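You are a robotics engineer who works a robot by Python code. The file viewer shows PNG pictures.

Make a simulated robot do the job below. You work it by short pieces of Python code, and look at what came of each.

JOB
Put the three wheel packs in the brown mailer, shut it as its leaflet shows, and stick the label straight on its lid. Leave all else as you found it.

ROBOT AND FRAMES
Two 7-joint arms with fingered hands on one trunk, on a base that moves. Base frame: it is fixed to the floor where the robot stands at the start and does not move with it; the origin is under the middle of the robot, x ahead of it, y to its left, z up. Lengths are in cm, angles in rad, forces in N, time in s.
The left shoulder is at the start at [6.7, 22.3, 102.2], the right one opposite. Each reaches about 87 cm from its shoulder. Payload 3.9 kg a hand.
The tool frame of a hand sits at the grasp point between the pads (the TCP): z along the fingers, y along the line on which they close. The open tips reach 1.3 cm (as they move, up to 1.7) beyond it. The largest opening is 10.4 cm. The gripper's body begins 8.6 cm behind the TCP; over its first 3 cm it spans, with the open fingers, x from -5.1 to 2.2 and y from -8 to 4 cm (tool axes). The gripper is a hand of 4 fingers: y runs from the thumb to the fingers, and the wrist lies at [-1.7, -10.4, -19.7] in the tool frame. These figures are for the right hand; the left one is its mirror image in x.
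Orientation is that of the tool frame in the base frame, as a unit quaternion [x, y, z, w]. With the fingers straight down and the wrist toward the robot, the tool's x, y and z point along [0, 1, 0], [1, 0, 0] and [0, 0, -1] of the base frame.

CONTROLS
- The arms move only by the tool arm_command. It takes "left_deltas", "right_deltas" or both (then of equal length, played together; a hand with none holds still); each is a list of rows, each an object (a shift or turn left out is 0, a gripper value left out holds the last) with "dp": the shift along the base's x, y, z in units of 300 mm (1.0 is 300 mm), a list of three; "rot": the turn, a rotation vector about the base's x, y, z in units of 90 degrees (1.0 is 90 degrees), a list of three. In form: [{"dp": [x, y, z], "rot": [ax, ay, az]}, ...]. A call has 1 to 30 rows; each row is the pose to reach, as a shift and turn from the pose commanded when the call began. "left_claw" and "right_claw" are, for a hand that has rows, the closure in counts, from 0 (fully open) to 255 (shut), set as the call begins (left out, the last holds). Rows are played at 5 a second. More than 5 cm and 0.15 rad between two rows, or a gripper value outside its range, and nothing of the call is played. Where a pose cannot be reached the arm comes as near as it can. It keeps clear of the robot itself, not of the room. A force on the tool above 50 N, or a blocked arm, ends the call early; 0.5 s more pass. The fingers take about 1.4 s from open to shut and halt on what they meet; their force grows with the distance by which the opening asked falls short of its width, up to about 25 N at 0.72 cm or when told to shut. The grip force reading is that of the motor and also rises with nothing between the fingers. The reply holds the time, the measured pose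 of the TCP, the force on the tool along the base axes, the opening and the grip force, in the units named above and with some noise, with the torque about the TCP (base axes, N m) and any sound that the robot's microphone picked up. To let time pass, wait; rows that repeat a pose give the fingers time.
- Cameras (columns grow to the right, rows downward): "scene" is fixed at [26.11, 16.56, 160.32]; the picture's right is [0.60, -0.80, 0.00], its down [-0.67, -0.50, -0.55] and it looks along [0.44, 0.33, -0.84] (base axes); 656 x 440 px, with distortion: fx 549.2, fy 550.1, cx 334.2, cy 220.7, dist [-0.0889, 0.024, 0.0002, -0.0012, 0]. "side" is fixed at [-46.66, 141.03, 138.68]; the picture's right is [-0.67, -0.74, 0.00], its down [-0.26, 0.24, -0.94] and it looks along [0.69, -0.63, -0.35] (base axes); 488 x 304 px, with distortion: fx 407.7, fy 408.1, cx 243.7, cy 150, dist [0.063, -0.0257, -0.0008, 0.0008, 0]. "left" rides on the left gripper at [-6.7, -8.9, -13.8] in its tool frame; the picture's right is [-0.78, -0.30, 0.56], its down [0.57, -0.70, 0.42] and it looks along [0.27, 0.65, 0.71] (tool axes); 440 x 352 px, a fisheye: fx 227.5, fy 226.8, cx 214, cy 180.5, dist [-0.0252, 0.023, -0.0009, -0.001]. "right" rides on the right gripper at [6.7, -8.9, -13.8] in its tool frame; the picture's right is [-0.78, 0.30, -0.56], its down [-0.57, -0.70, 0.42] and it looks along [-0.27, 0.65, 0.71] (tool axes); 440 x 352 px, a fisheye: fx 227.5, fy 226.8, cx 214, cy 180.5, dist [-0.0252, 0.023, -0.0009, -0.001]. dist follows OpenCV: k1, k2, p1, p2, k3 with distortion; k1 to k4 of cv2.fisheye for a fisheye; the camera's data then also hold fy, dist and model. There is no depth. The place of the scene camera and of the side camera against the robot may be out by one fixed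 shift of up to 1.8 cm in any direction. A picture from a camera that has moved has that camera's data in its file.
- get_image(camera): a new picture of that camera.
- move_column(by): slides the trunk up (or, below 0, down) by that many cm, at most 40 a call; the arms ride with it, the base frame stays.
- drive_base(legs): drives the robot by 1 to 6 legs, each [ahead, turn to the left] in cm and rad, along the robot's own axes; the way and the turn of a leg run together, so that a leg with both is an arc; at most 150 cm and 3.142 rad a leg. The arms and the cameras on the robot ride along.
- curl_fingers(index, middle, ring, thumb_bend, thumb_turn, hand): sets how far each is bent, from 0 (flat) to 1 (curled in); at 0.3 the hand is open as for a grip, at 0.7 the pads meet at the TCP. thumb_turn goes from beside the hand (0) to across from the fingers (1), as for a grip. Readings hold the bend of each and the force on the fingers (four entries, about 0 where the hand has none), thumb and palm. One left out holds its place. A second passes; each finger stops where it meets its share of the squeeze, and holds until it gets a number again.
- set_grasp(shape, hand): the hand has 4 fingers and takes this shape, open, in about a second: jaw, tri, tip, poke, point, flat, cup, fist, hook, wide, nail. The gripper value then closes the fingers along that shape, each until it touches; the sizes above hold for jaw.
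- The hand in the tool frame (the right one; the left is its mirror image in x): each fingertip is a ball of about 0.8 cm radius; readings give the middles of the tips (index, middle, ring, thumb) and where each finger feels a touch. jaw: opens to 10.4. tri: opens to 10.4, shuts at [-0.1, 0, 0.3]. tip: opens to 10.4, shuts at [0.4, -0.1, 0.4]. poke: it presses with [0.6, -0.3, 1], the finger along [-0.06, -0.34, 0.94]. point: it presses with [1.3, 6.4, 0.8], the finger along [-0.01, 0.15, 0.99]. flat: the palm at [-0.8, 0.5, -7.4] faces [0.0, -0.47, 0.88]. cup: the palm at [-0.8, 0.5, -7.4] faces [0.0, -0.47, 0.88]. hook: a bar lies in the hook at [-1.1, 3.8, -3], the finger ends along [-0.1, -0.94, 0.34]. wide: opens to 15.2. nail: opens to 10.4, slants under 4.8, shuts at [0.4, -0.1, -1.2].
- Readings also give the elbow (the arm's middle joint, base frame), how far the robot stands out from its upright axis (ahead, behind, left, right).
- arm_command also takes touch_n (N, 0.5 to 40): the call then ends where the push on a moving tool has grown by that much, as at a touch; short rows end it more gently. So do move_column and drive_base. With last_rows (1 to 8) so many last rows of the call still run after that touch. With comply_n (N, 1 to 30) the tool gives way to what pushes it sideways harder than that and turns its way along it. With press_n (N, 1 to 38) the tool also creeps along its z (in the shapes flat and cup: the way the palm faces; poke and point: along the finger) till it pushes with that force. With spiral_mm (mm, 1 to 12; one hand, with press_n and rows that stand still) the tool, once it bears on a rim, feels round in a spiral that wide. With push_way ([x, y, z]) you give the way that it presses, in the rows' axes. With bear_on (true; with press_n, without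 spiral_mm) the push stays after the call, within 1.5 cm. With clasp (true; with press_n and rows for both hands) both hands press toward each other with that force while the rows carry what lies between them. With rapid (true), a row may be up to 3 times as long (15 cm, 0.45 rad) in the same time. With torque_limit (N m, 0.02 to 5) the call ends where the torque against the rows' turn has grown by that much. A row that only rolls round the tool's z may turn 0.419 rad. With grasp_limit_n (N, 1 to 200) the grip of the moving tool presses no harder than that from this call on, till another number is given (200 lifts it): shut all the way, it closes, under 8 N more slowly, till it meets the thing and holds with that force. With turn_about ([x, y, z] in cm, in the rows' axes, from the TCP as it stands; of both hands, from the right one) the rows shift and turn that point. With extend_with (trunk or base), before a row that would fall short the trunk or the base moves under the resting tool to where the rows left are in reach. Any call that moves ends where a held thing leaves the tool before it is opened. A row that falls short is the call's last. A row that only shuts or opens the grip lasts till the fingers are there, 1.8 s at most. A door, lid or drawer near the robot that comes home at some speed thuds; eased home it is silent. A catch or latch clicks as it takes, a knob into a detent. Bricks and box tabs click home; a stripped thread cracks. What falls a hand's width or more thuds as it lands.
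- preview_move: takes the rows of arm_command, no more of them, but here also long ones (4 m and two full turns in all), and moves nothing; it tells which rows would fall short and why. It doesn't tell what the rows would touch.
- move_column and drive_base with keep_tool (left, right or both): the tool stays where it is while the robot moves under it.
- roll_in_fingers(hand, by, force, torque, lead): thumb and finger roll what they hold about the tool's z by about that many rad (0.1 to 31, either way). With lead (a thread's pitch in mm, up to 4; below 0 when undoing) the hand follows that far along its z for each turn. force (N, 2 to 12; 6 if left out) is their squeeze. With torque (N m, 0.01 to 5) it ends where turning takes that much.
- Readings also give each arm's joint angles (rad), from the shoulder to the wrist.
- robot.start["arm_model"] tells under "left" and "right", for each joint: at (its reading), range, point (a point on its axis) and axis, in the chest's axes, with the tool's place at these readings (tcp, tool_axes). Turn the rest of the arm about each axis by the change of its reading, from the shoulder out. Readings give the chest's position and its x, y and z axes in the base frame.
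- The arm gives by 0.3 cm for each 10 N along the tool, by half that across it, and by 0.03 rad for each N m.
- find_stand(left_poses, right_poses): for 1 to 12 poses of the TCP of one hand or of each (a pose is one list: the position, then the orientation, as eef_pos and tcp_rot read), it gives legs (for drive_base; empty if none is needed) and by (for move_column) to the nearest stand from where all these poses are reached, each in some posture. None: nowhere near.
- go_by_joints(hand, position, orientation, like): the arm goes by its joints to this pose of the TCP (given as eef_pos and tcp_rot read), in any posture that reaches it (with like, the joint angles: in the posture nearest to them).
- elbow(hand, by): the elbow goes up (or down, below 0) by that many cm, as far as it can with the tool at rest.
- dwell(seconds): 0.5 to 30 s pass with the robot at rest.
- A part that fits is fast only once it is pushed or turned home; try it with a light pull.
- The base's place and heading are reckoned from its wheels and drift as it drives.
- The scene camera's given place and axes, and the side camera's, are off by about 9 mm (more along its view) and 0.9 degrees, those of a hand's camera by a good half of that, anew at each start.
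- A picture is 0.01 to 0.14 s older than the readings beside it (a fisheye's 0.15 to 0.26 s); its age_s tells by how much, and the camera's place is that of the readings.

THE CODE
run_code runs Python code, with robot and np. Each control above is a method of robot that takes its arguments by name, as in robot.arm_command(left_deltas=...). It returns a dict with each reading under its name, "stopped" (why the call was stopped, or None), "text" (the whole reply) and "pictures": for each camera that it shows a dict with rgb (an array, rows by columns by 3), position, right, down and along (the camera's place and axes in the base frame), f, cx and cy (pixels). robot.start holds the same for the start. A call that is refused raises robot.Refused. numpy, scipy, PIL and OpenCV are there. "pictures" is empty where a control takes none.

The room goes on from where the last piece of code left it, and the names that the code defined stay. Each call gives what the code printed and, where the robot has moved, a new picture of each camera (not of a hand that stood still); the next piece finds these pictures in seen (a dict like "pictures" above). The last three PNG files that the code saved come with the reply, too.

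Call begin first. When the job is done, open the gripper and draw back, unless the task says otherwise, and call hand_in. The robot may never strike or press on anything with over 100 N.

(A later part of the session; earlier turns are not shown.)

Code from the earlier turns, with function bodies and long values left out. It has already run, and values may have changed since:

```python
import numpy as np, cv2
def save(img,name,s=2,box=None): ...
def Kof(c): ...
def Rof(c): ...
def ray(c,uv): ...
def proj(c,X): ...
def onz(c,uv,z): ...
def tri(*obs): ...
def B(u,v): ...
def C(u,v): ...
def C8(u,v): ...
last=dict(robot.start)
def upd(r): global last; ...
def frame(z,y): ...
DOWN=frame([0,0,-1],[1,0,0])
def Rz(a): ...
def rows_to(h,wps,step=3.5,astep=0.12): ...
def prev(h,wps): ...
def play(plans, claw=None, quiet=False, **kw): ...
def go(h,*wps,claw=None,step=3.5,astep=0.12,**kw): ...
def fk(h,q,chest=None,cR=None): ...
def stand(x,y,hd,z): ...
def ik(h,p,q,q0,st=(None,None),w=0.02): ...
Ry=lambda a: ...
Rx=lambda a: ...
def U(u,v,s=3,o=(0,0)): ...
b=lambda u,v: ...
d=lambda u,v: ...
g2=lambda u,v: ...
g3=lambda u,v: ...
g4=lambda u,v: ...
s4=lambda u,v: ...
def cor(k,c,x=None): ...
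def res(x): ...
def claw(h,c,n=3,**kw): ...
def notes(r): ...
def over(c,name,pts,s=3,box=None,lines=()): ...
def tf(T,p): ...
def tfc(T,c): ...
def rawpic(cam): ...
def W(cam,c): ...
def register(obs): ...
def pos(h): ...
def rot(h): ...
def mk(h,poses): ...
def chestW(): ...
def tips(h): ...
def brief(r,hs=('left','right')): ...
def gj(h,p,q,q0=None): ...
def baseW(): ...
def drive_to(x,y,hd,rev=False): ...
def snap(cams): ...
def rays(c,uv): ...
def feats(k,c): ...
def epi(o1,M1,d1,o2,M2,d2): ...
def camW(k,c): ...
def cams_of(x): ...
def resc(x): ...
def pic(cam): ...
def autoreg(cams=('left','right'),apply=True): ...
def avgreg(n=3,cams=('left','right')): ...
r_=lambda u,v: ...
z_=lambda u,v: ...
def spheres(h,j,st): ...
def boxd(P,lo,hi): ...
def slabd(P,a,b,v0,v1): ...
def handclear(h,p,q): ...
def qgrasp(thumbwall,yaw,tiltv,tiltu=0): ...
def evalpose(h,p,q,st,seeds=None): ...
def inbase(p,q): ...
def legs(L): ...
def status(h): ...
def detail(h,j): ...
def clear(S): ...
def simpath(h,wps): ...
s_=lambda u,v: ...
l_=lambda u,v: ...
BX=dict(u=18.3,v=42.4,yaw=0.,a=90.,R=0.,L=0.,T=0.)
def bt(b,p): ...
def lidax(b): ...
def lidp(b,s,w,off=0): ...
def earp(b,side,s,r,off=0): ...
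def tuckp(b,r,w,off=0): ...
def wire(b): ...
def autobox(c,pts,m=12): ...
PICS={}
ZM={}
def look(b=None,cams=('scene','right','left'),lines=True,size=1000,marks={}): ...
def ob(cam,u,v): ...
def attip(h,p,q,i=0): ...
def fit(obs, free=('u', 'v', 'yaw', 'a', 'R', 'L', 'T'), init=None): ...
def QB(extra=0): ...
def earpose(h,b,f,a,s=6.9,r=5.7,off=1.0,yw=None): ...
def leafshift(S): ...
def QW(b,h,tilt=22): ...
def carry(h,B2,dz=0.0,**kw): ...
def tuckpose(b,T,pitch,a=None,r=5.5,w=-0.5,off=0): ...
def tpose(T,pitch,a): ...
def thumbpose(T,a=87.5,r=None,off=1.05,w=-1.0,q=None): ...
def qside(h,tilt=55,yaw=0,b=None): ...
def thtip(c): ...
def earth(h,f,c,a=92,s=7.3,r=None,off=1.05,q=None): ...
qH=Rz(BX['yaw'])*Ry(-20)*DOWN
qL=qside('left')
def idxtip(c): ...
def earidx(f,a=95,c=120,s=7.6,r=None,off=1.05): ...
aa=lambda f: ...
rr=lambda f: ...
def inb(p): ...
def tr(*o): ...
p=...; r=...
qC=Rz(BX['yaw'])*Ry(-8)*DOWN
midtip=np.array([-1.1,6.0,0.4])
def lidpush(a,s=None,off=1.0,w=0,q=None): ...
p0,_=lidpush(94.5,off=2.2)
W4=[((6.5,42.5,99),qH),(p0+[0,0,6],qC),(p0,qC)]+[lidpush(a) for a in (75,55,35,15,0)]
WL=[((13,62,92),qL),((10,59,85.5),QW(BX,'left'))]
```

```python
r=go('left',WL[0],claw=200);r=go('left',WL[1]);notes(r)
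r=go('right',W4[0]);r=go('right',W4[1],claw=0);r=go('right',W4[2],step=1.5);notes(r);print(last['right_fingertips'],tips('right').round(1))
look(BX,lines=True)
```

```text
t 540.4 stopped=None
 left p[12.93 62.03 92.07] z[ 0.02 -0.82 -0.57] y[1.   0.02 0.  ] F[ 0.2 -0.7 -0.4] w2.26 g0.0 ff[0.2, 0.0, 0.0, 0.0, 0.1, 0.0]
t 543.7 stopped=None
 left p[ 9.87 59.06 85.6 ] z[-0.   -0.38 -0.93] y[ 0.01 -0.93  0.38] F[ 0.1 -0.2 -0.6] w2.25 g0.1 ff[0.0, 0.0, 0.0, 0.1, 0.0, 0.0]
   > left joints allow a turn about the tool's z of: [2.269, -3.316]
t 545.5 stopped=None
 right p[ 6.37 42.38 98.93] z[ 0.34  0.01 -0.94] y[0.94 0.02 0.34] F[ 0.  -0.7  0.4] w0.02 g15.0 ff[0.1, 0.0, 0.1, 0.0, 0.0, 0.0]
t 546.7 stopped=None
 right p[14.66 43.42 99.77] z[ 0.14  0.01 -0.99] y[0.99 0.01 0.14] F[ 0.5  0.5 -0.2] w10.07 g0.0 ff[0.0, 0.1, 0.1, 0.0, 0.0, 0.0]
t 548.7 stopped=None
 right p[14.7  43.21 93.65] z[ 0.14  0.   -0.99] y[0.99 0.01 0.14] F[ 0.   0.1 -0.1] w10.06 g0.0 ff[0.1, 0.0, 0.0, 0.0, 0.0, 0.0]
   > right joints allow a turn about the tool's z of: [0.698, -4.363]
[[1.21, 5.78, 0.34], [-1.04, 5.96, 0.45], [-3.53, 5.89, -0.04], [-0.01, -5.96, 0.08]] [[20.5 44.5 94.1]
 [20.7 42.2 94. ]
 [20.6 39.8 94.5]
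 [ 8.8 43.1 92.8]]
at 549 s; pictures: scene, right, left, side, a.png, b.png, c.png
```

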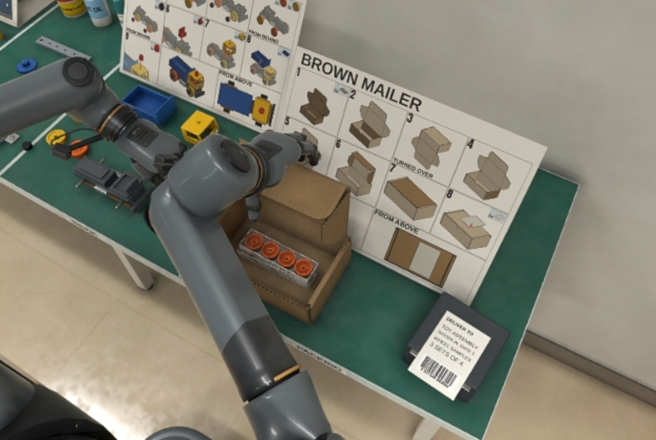

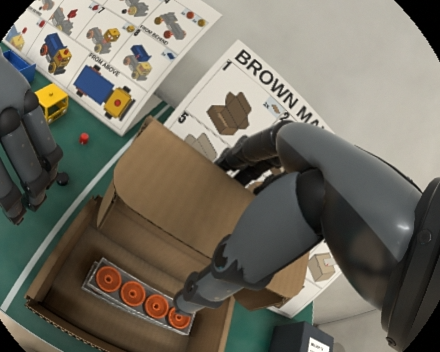

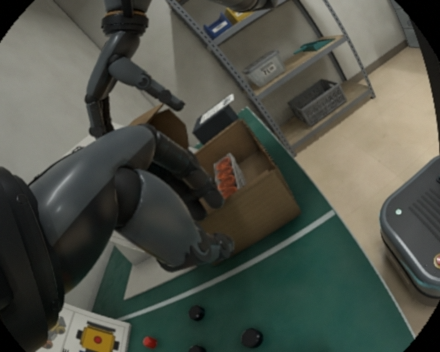

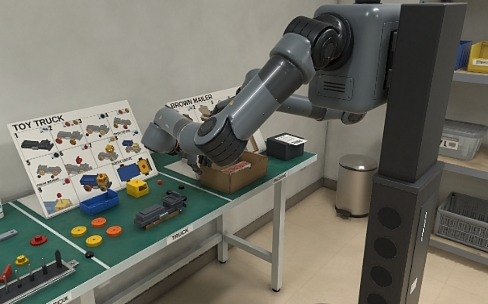

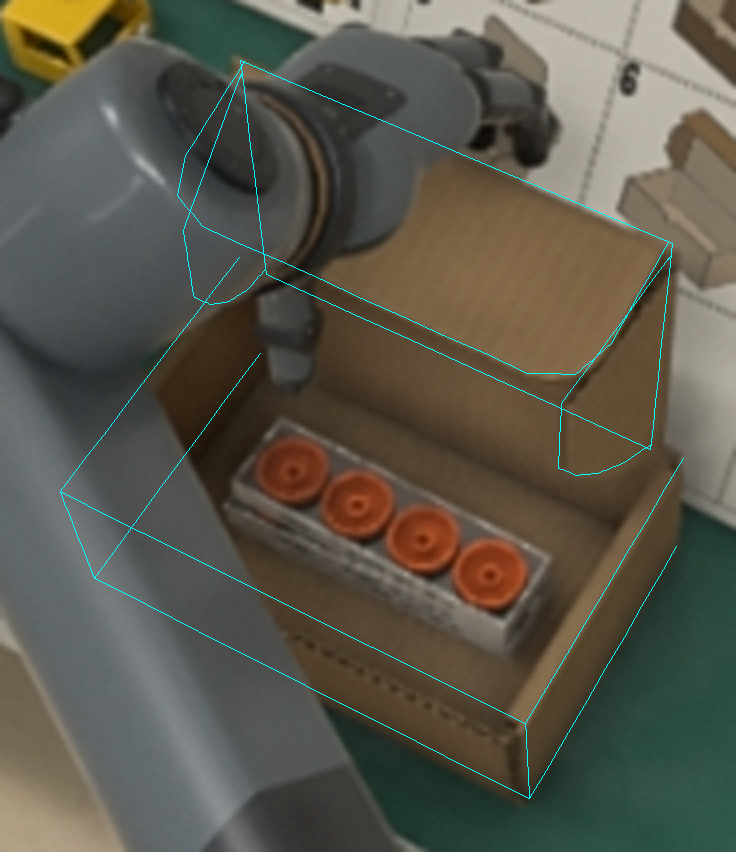

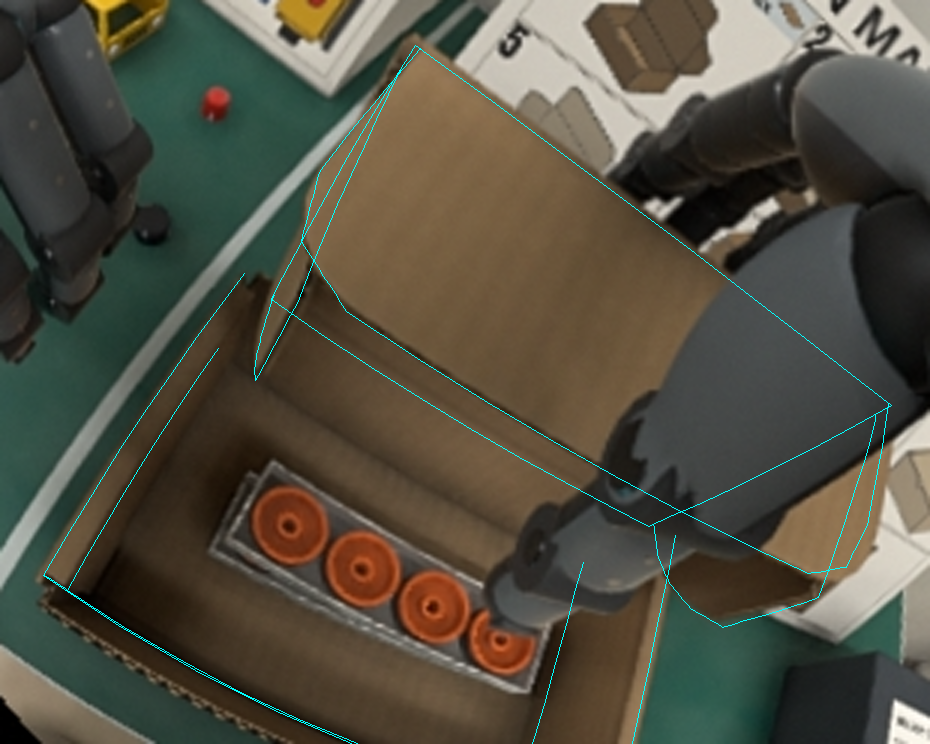

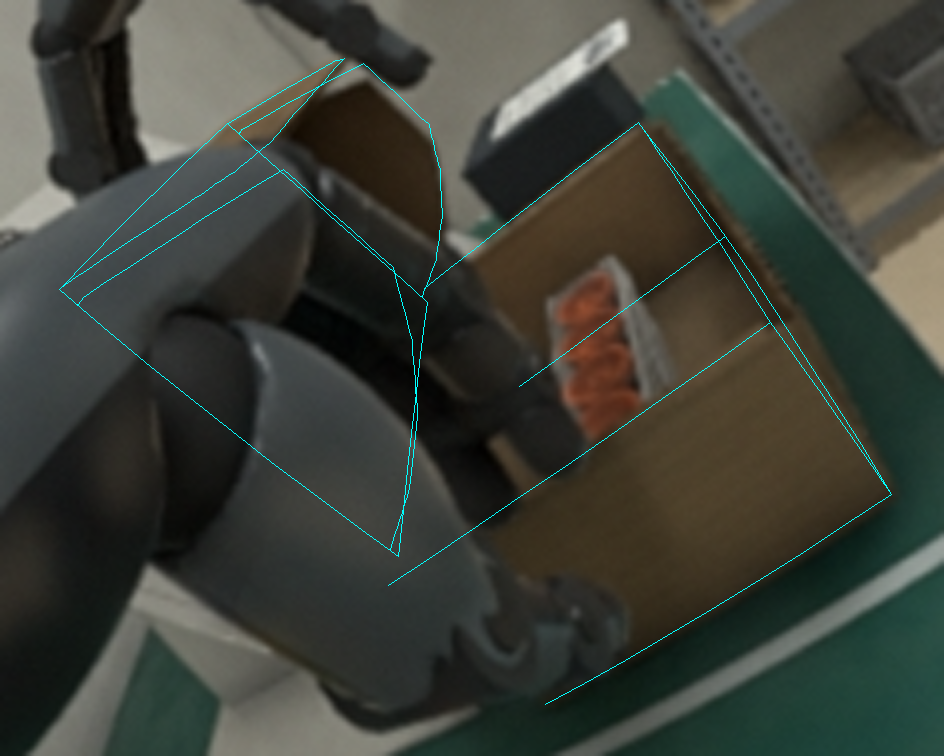

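```python
r=go('right',*[lidpush(a) for a in (94.5,89,84,79,74,68)],step=0.6);notes(r)
look(dict(BX,a=68),lines=True)
```

```text
t 551.7 stopped=None
 right p[ 8.25 43.14 92.81] z[ 0.14  0.   -0.99] y[0.99 0.02 0.14] F[0.3 0.8 0.2] w10.03 g0.1 ff[0.5, 0.0, 0.0, 0.1, 0.0, 0.0]
   > right joints allow a turn about the tool's z of: [0.873, -4.712]
at 552 s; pictures: scene, right, side, a.png, b.png, c.png
```

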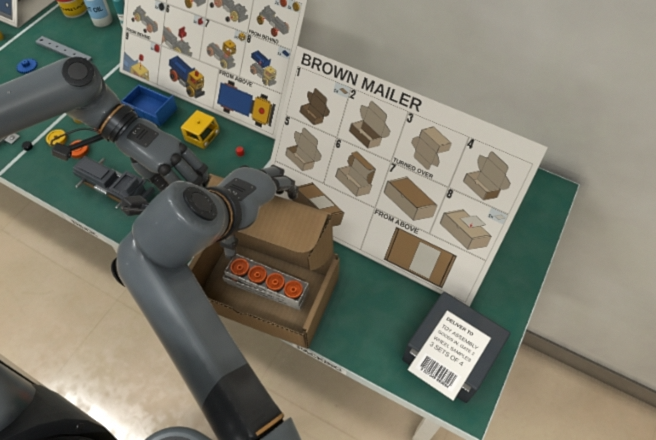

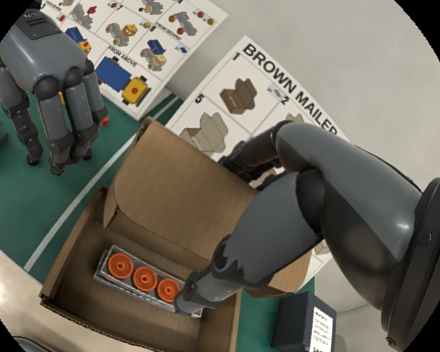

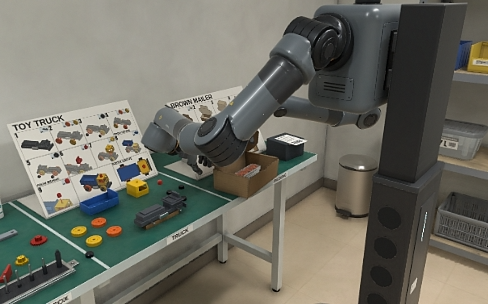

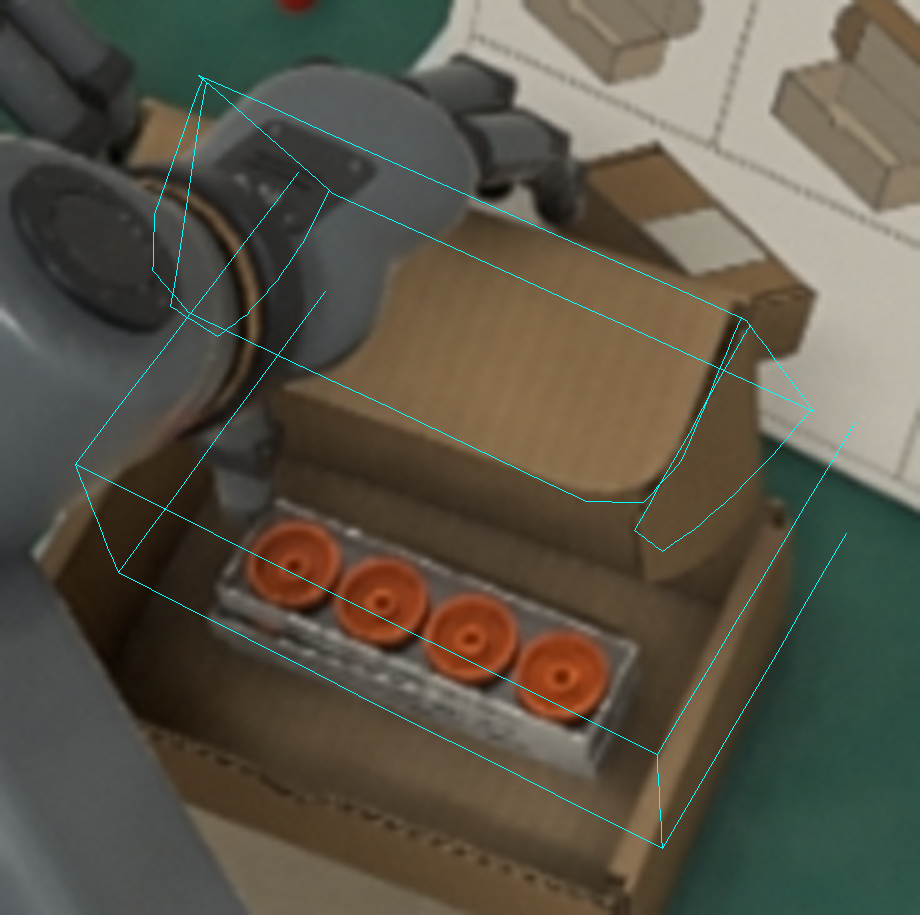

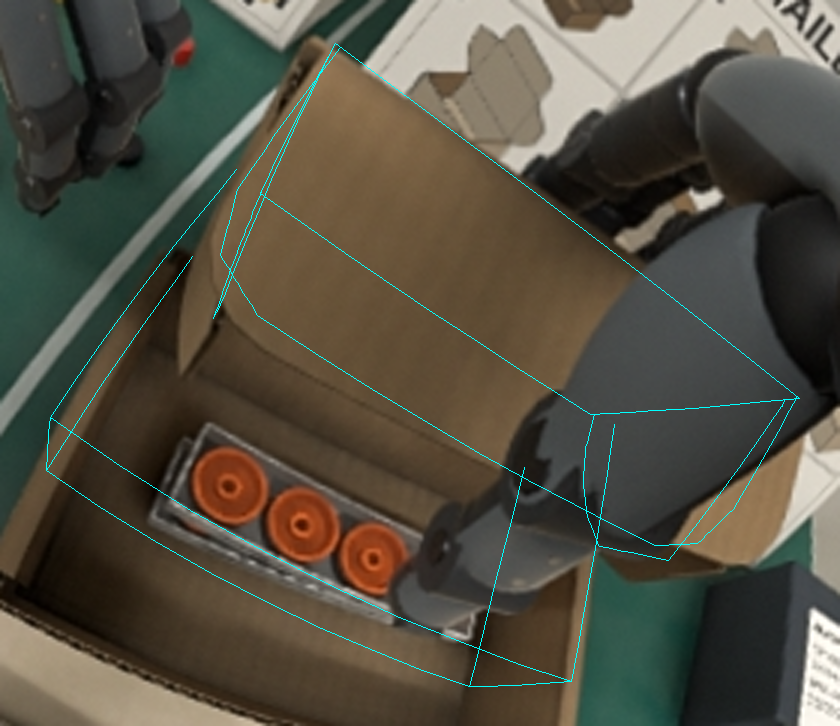

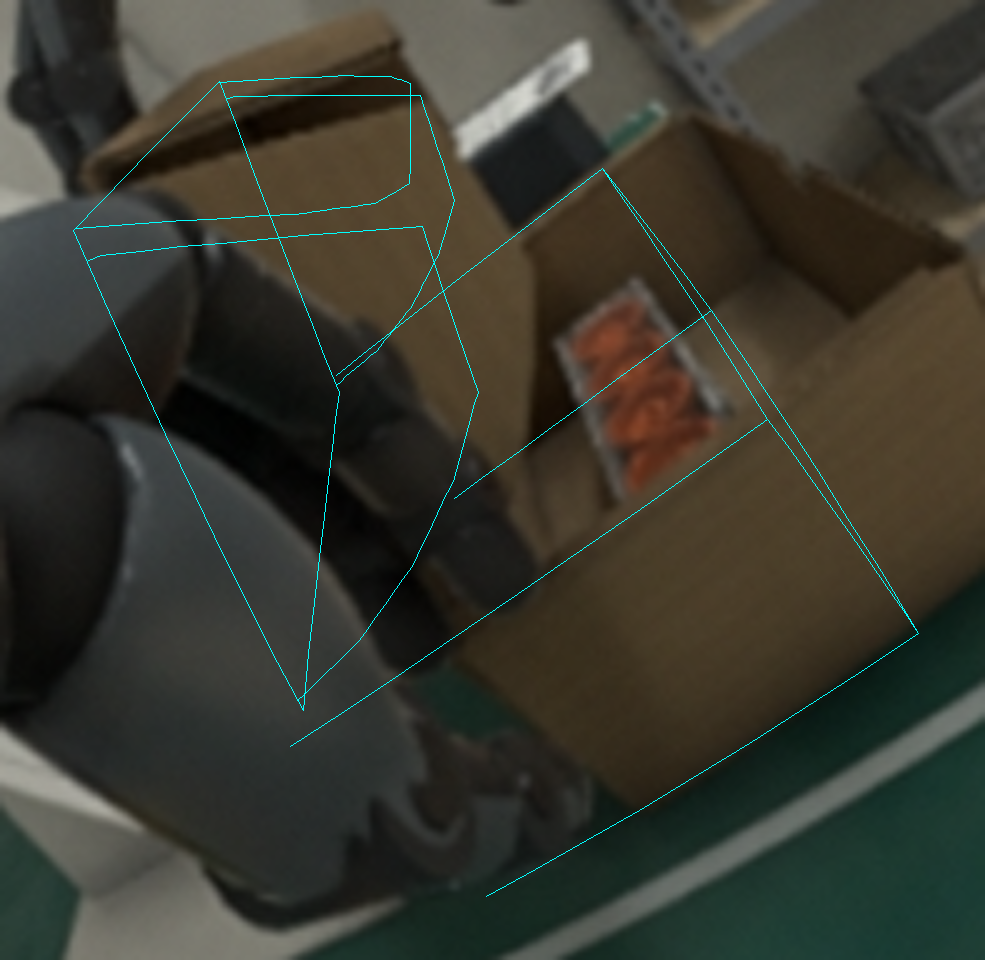

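```python
look(dict(BX,u=12.5,v=42.3,yaw=6,a=90),lines=False)
print(ZM)
```

```text
{'scene': (4, (165, 154)), 'right': (3, (24, 99)), 'left': (4, (115, 71)), 'side': (7, (174, 96))}
at 552 s; pictures: a.png, b.png, c.png
```

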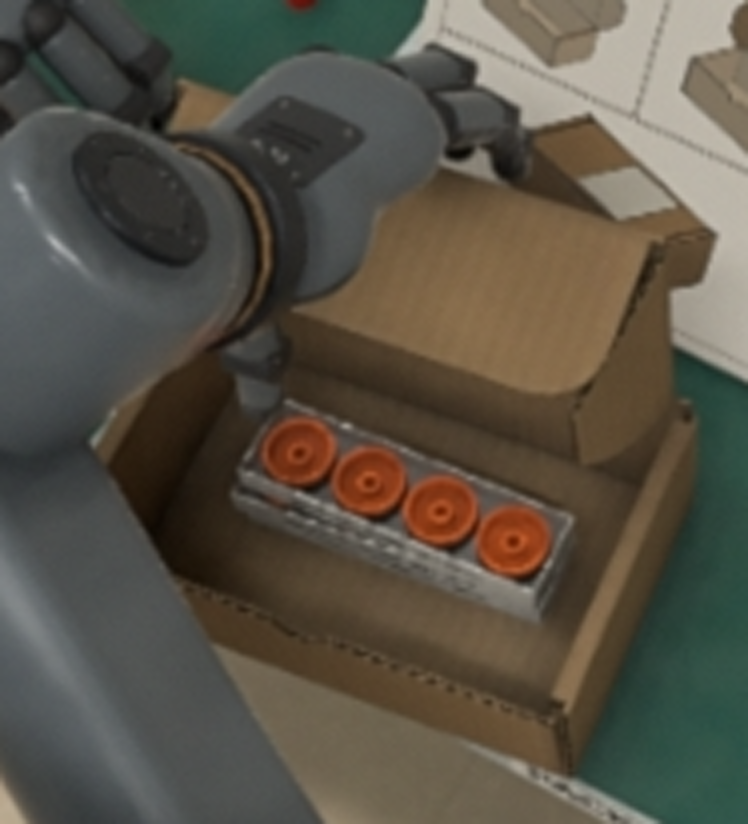

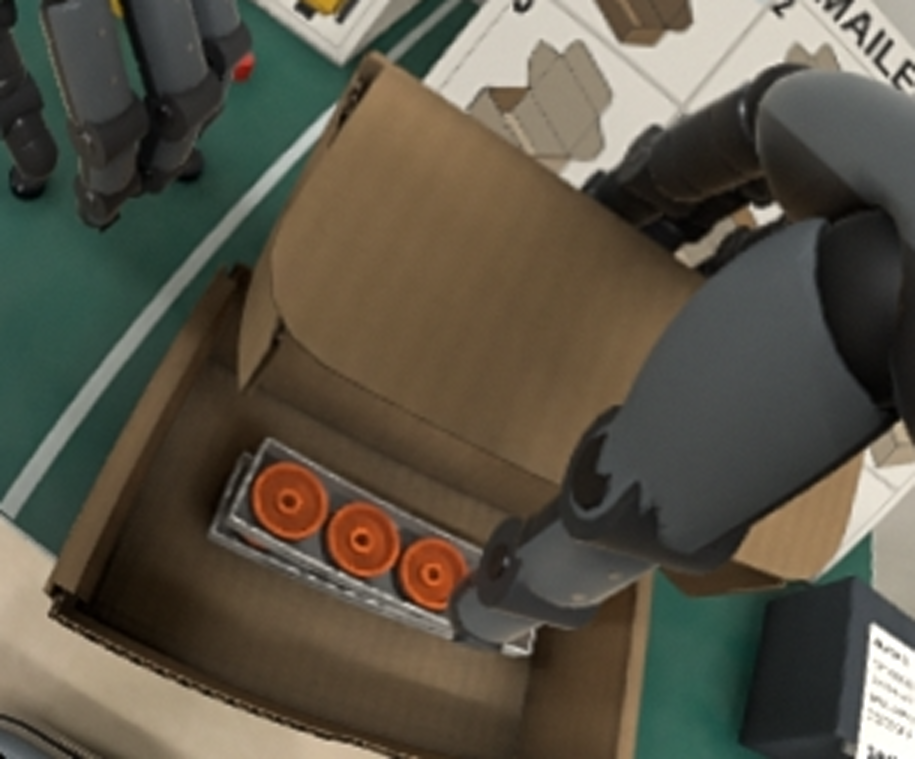

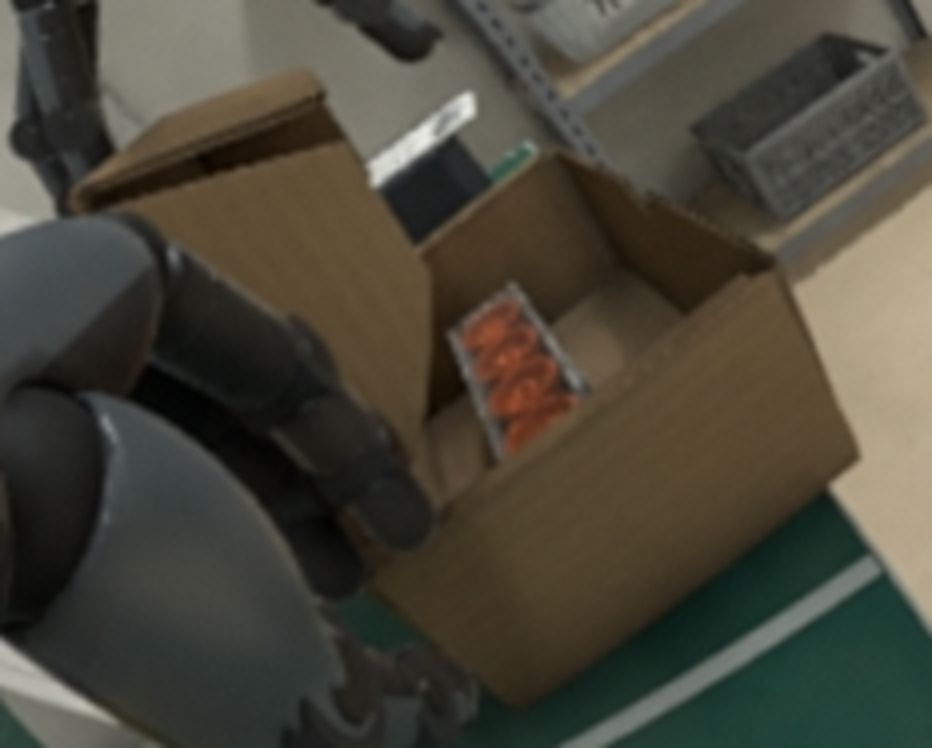

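```python
fit({'right':{'TL':(372,55),'L2':(243,388),'BLt':(222,268)},'left':{'TL':(72,196),'L1':(338,140),'L2':(430,270),'FLb':(858,456),'BLb':(520,708),'BLt':(368,582)},'scene':{'TR':(660,240),'TL':(180,80),'R1':(580,408),'R2':(583,462),'FRb':(570,772),'BRt':(692,402)}},free=('u','v','yaw','a','R','L'),init=dict(u=12.5,v=42.3,yaw=6,a=90))
print(wire(BX)[1]);print(leafshift(pic('scene')))
look(BX,lines=True)
```

```text
{'u': 13.34, 'v': 42.55, 'yaw': 5.63, 'a': 84.93, 'R': 92.33, 'L': 103.17, 'T': 106.68} px {'rTL': 4.1, 'rL2': 2.1, 'rBLt': 3.9, 'lTL': 1.9, 'lL1': 7.6, 'lL2': 8.9, 'lFLb': 1.2, 'lBLb': 2.1, 'lBLt': 1.4, 'sTR': 2.4, 'sTL': 4.9, 'sR1': 2.7, 'sR2': 0.4, 'sFRb': 5.4, 'sBRt': 2.3}
[array([12.37, 53.38, 75.1 ]), array([-0.96, 52.06, 75.1 ]), array([ 1.17, 30.43, 75.1 ]), array([14.51, 31.74, 75.1 ])]
title 0.95 [ 3 -4] [1.06 0.04 0.  ]
p4 0.99 [ 1 -2] [ 0.46 -0.    0.  ]
None
at 552 s; pictures: a.png, b.png, c.png
```

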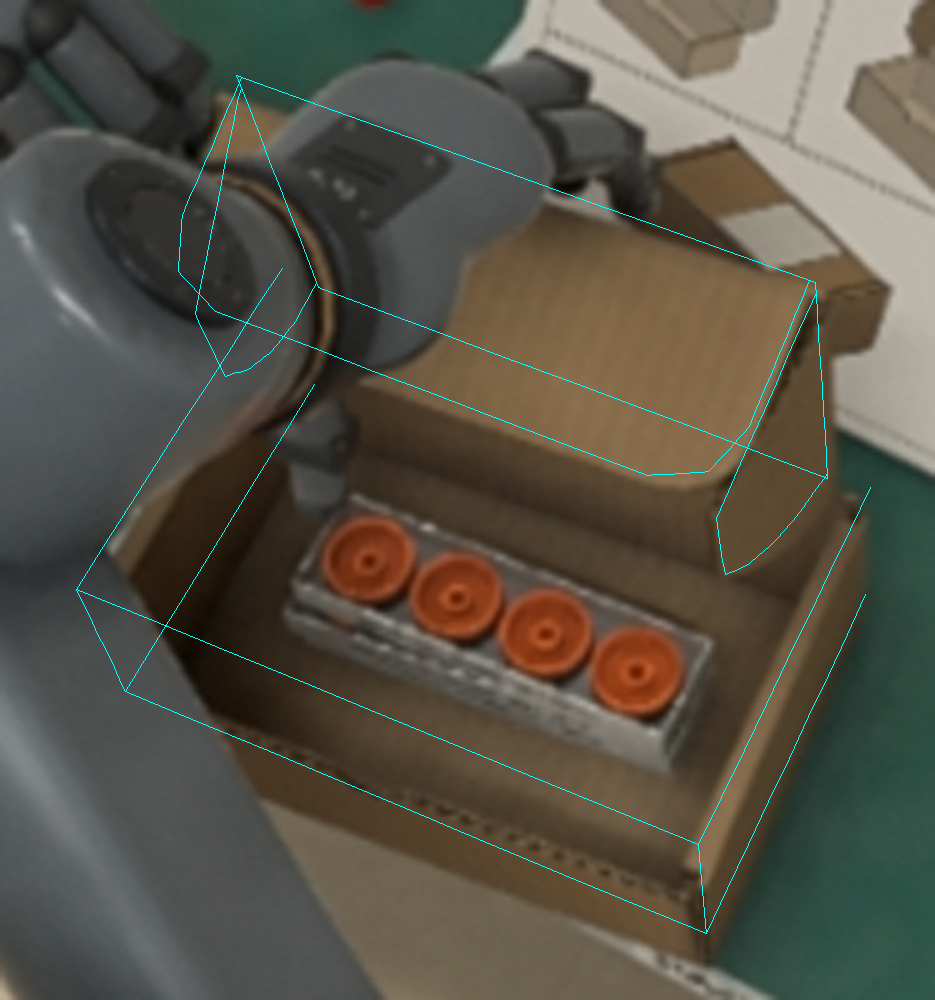

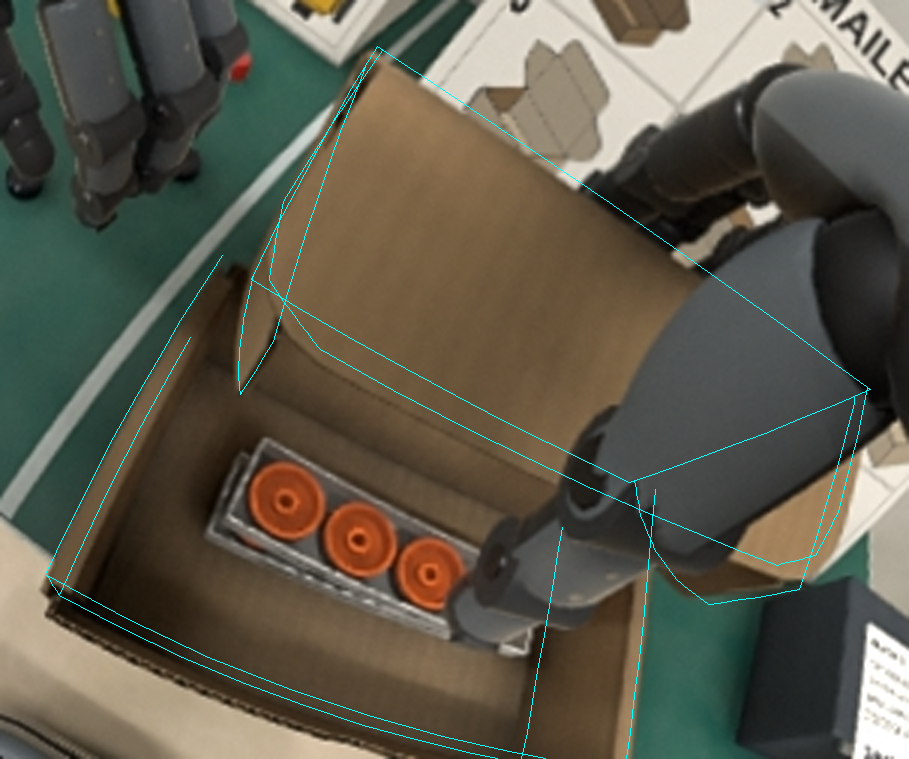

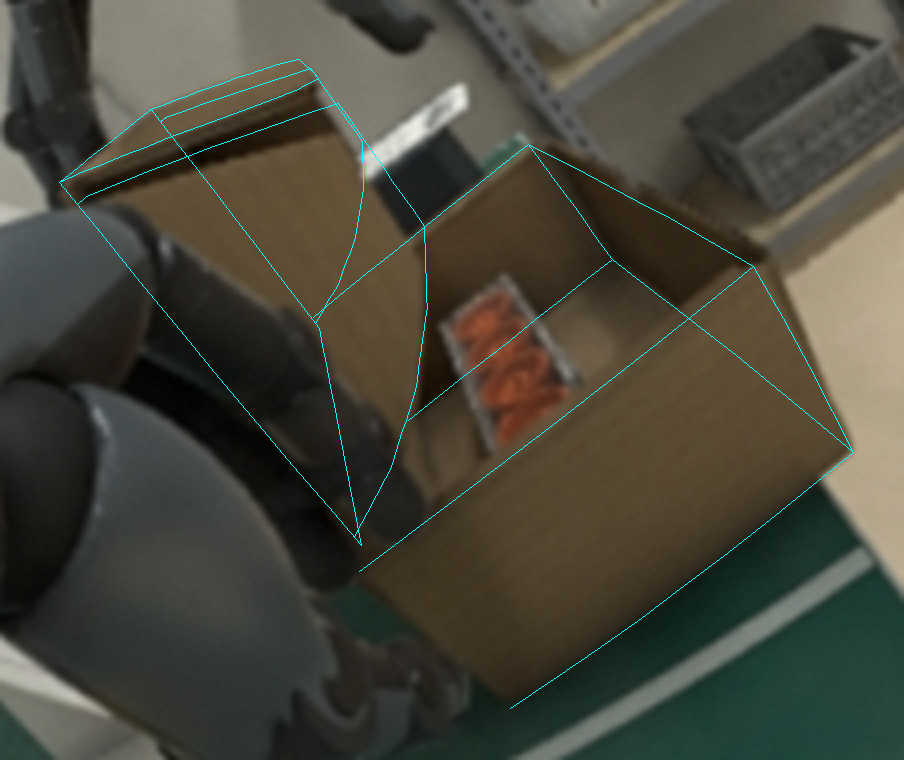

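```python
BX.update(u=13.15)
p=pos('right')
r=go('right',(p+[2.6,0,0.2],None),(p+[2.8,0,6.5],None),step=1.0)
qP=Ry(-35)*DOWN
W5=[((3,44,102),qH),((-2.5,47,94),qP),((-3.2,48.5,80.5),qP),((2.4,48.5,80.5),qP)]
prev('right',W5);simpath('right',W5)
qP2=Rz(-35)*Ry(-35)*DOWN
W6=[((3,60,90),qP2),((-2.5,52,88),qP2),((-3,49,80.5),qP2),((2.4,49,80.5),qP2)]
prev('left',W6)
look(dict(BX,a=93),lines=False)
```

```text
t 554.0 stopped=None
 right p[10.99 43.2  99.38] z[ 0.14  0.   -0.99] y[0.99 0.02 0.14] F[ 0.2 -0.   0.3] w10.37 g0.2 ff[0.0, 0.1, 0.0, 0.0, 0.1, 0.0]
every row is in reach
right fingertips at the last pose, as now bent (base frame): [[51.8, 56.1, 83.6], [52.2, 53.8, 83.6], [52.2, 51.4, 83.8], [42.1, 53.7, 77.0]]
[  7.   43.6 100.7] e0.0 [ 0.25  0.29 -1.02  2.18 -0.42 -1.6   1.02] [-23.  15. 101.] {'wall': 44.6, 'leaf': 19.9, 'strut': 20.0}
[  3.  44. 102.] e0.0 [ 0.2   0.34 -1.16  2.27 -0.61 -1.61  1.08] [-25.  14. 101.] {'wall': 49.1, 'leaf': 24.6, 'strut': 24.8}
[ 1.2 45.  99.3] e0.0 [ 0.16  0.39 -1.27  2.2  -0.78 -1.54  1.23] [-26.  12. 101.] {'wall': 51.4, 'leaf': 25.4, 'strut': 26.2}
[-0.7 46.  96.7] e0.0 [ 0.14  0.42 -1.37  2.11 -0.94 -1.5   1.38] [-27.  12. 101.] {'wall': 53.8, 'leaf': 26.1, 'strut': 27.9}
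[-2.5 47.  94. ] e0.0 [ 0.12  0.42 -1.46  1.99 -1.09 -1.49  1.53] [-28.  12. 101.] {'wall': 56.1, 'leaf': 26.9, 'strut': 29.9}
[-2.7 47.5 89.5] e0.0 [ 0.12  0.4  -1.48  1.85 -1.12 -1.45  1.65] [-28.  12. 101.] {'wall': 56.3, 'leaf': 24.8, 'strut': 30.1}
[-3. 48. 85.] e0.0 [ 0.12  0.37 -1.5   1.69 -1.14 -1.42  1.77] [-28.  13. 100.] {'wall': 56.6, 'leaf': 22.7, 'strut': 30.9}
[-3.2 48.5 80.5] e0.0 [ 0.12  0.32 -1.52  1.52 -1.16 -1.38  1.9 ] [-28.  14. 100.] {'wall': 56.8, 'leaf': 20.7, 'strut': 32.3}
[-0.4 48.5 80.5] e0.0 [ 0.16  0.31 -1.48  1.5  -1.12 -1.34  1.89] [-27.  14. 100.] {'wall': 54.0, 'leaf': 18.2, 'strut': 29.6}
[ 2.4 48.5 80.5] e0.0 [ 0.2   0.3  -1.45  1.47 -1.09 -1.3   1.89] [-25.  15. 100.] {'wall': 51.2, 'leaf': 15.8, 'strut': 26.9}
every row is in reach
left fingertips at the last pose, as now bent (base frame): [[48.0, 53.2, 81.2], [48.8, 54.9, 81.2], [49.6, 56.7, 81.6], [45.5, 55.4, 79.0]]
at 554 s; pictures: scene, right, side, a.png, b.png, c.png
```

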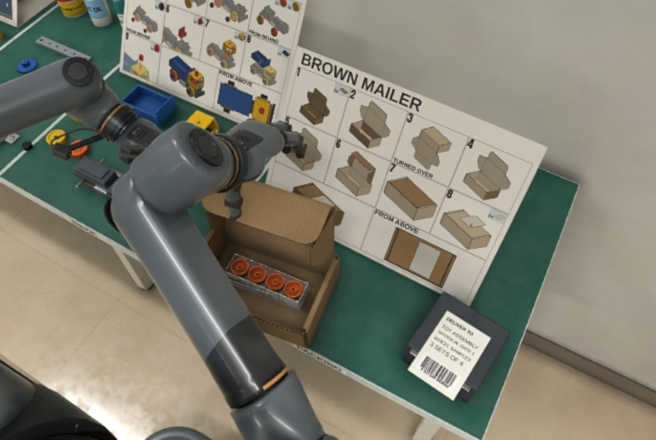

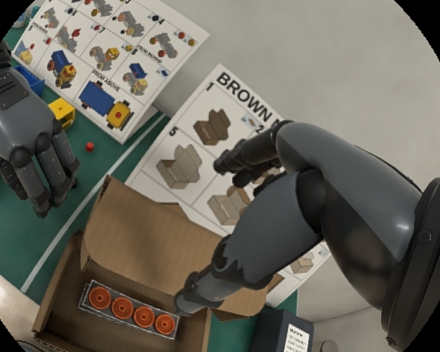

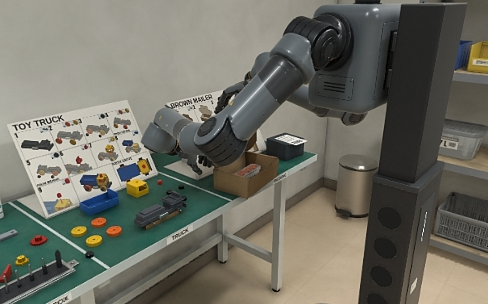

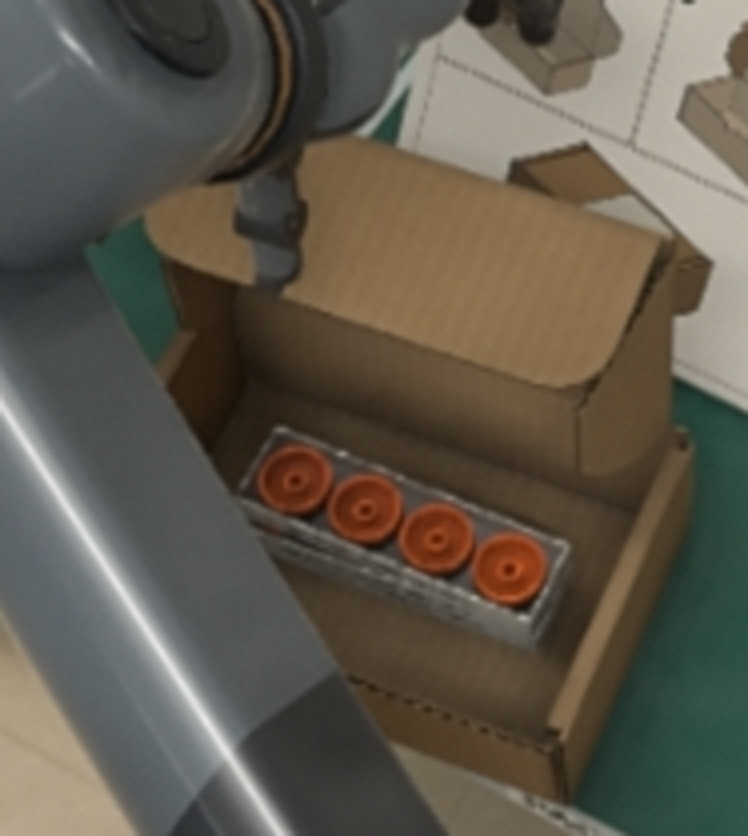

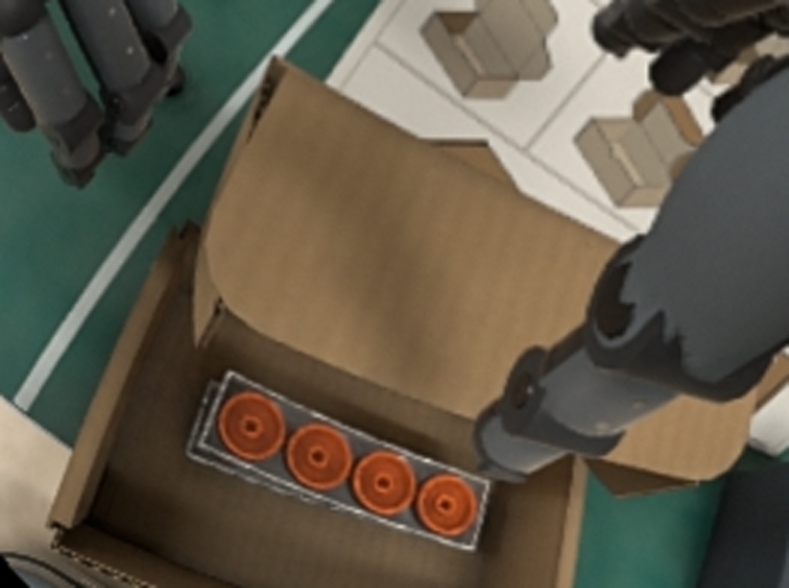

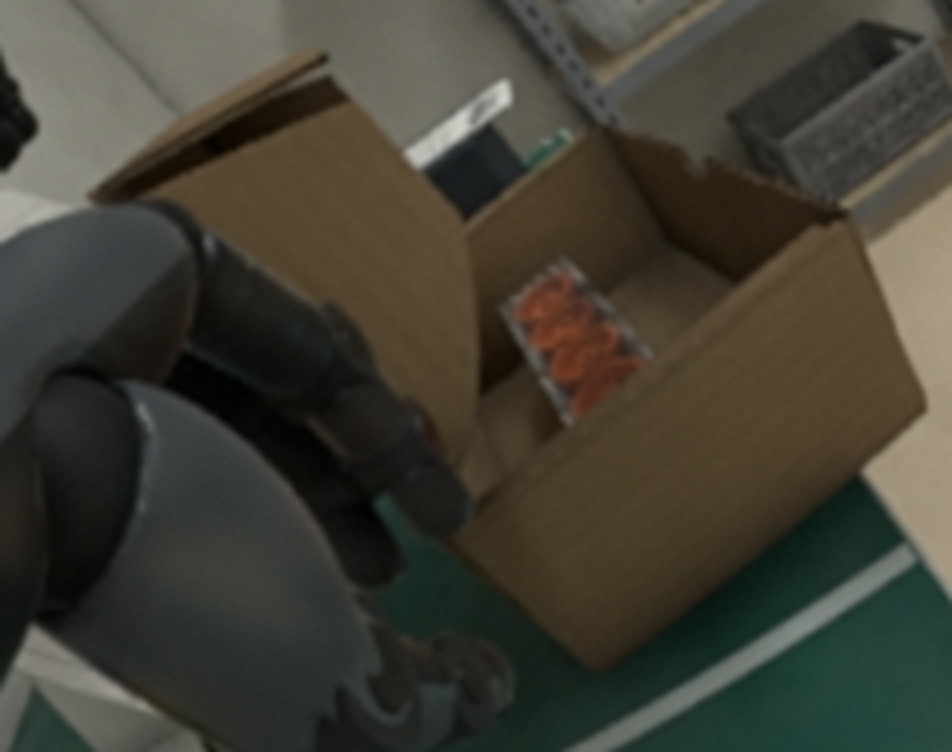

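```python
W6=[((4,61,90),qP2),((-5,54,87),qP2),((-6,45.6,80.3),qP2)]
prev('left',W6)
r=go('left',W6[0],claw=255,grasp_limit_n=15);r=go('left',*W6[1:]);notes(r);status('left');print(tips('left').round(1))
r=go('left',((-1.4,45.6,80.3),qP2),step=0.35,touch_n=5);notes(r)
look(dict(BX,u=15.3,yaw=2.5,a=92),lines=True)
```

```text
every row is in reach
left fingertips at the last pose, as now bent (base frame): [[40.1, 48.7, 81.0], [41.0, 50.4, 81.0], [41.8, 52.2, 81.4], [37.6, 50.9, 78.8]]
t 556.2 stopped=None
 left p[ 3.87 60.9  89.95] z[ 0.47 -0.33 -0.82] y[ 0.67 -0.47  0.57] F[0.4 0.6 0.1] w0.00 g15.1 ff[0.0, 0.1, 0.0, 0.0, 0.0, 0.0]
t 558.2 stopped=None
 left p[-6.   45.55 80.28] z[ 0.47 -0.33 -0.82] y[ 0.67 -0.47  0.58] F[-0.7 -0.1 -0.2] w0.00 g15.0 ff[0.0, 0.1, 0.1, 0.1, 0.0, 0.0]
   > left joints allow a turn about the tool's z of: [5.411, -0.349]
left j [-0.74  0.33 -0.66  2.1   0.69 -0.08 -0.86] elbow [-49.  71. 106.] {'wall': 58.1, 'leaf': 21.7, 'strut': 33.7, 'leaf2': 40.6, 'table': 10.0, 'lid': 18.9, 'printer': 26.2} chest z 128.13
[[-6.  44.7 80.2]
 [-5.  46.2 80.1]
 [-4.  47.8 80.5]
 [-6.2 45.7 79.9]]
t 561.4 stopped=None
 left p[-1.29 45.54 80.32] z[ 0.47 -0.33 -0.82] y[ 0.67 -0.47  0.57] F[0.6 0.7 0.3] w0.00 g15.1 ff[0.0, 0.1, 0.4, 0.0, 0.0, 0.0]
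   > left joints allow a turn about the tool's z of: [5.411, -0.175]
at 561 s; pictures: scene, left, side, a.png, b.png, c.png
```

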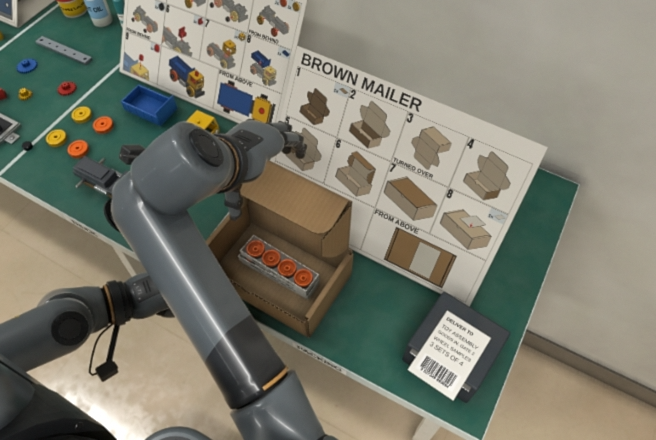

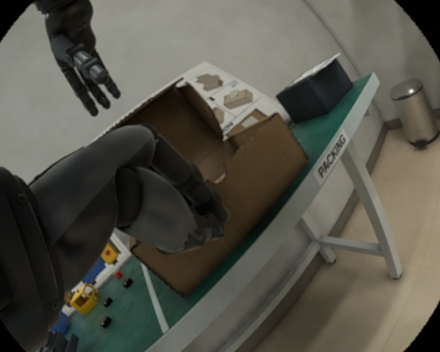

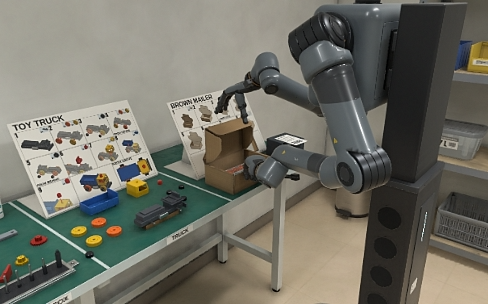

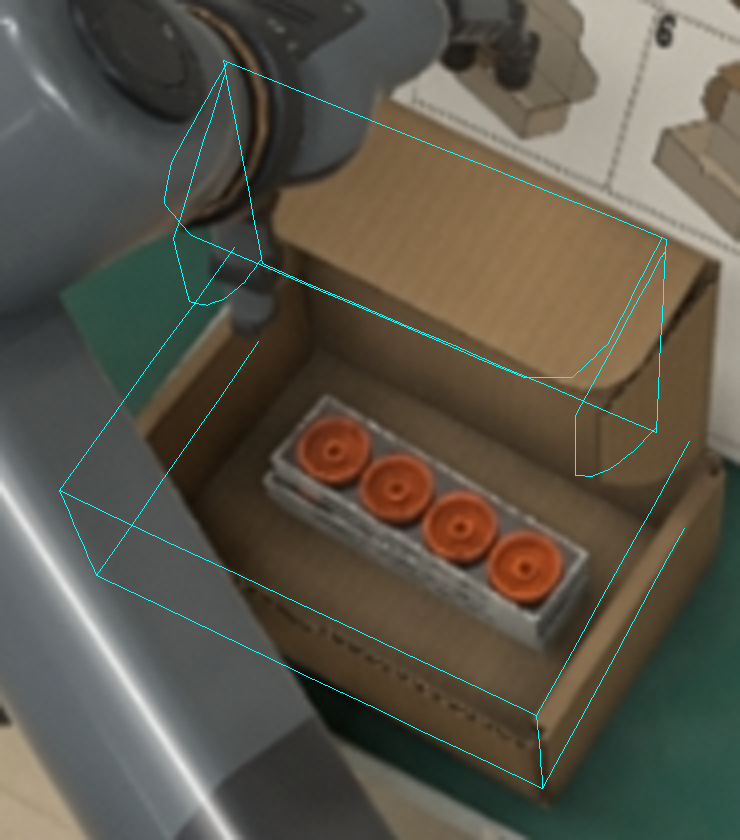

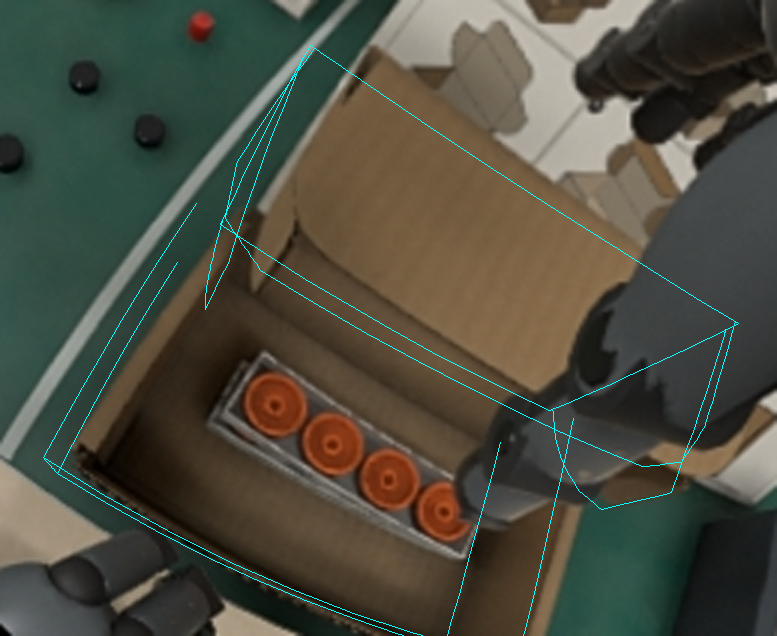

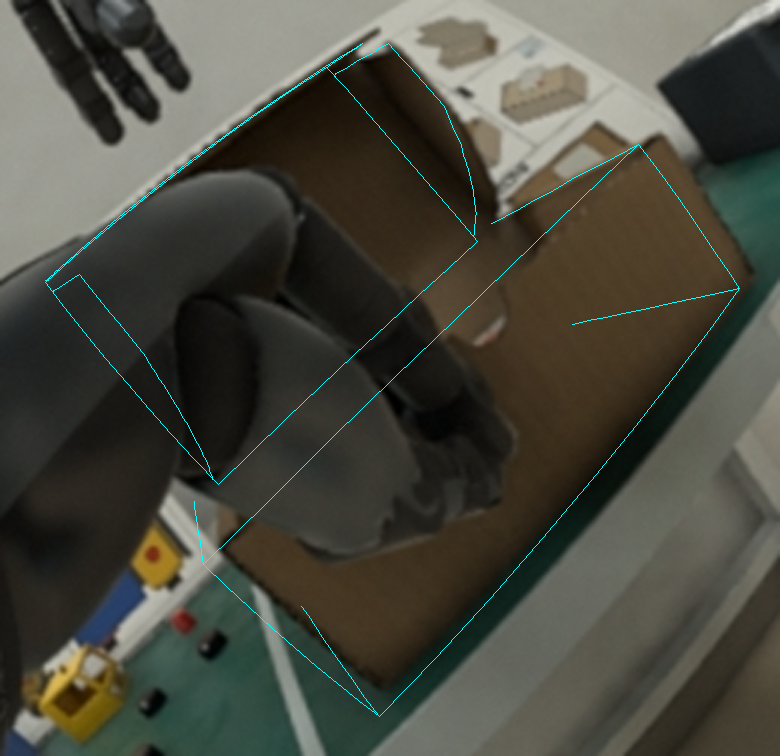

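```python
fit({'right':{'TL':(373,48),'L2':(255,288),'BLt':(243,210)},'left':{'FLb':(388,686),'FRb':(752,272),'R1':(402,50),'KR':(378,30)},'scene':{'TR':(714,262),'R1':(602,412),'R2':(601,482),'FRb':(548,802),'BRt':(722,462)}},free=('u','v','yaw','a','R','L','T'),init=dict(u=15.5,v=40.5,yaw=-3,a=92))
print(wire(BX)[1])
look(BX,lines=True)
```

```text
{'u': 15.83, 'v': 40.8, 'yaw': -1.7, 'a': 93.97, 'R': 95.08, 'L': 102.37, 'T': 106.39} px {'rTL': 0.5, 'rL2': 3.2, 'rBLt': 1.5, 'lFLb': 1.5, 'lFRb': 1.4, 'lR1': 5.8, 'lKR': 0.3, 'sTR': 2.0, 'sR1': 1.6, 'sR2': 0.6, 'sFRb': 1.9, 'sBRt': 1.0}
[array([16.25, 51.66, 75.1 ]), array([ 2.86, 52.06, 75.1 ]), array([ 2.21, 30.33, 75.1 ]), array([15.61, 29.93, 75.1 ])]
at 561 s; pictures: a.png, b.png, c.png
```

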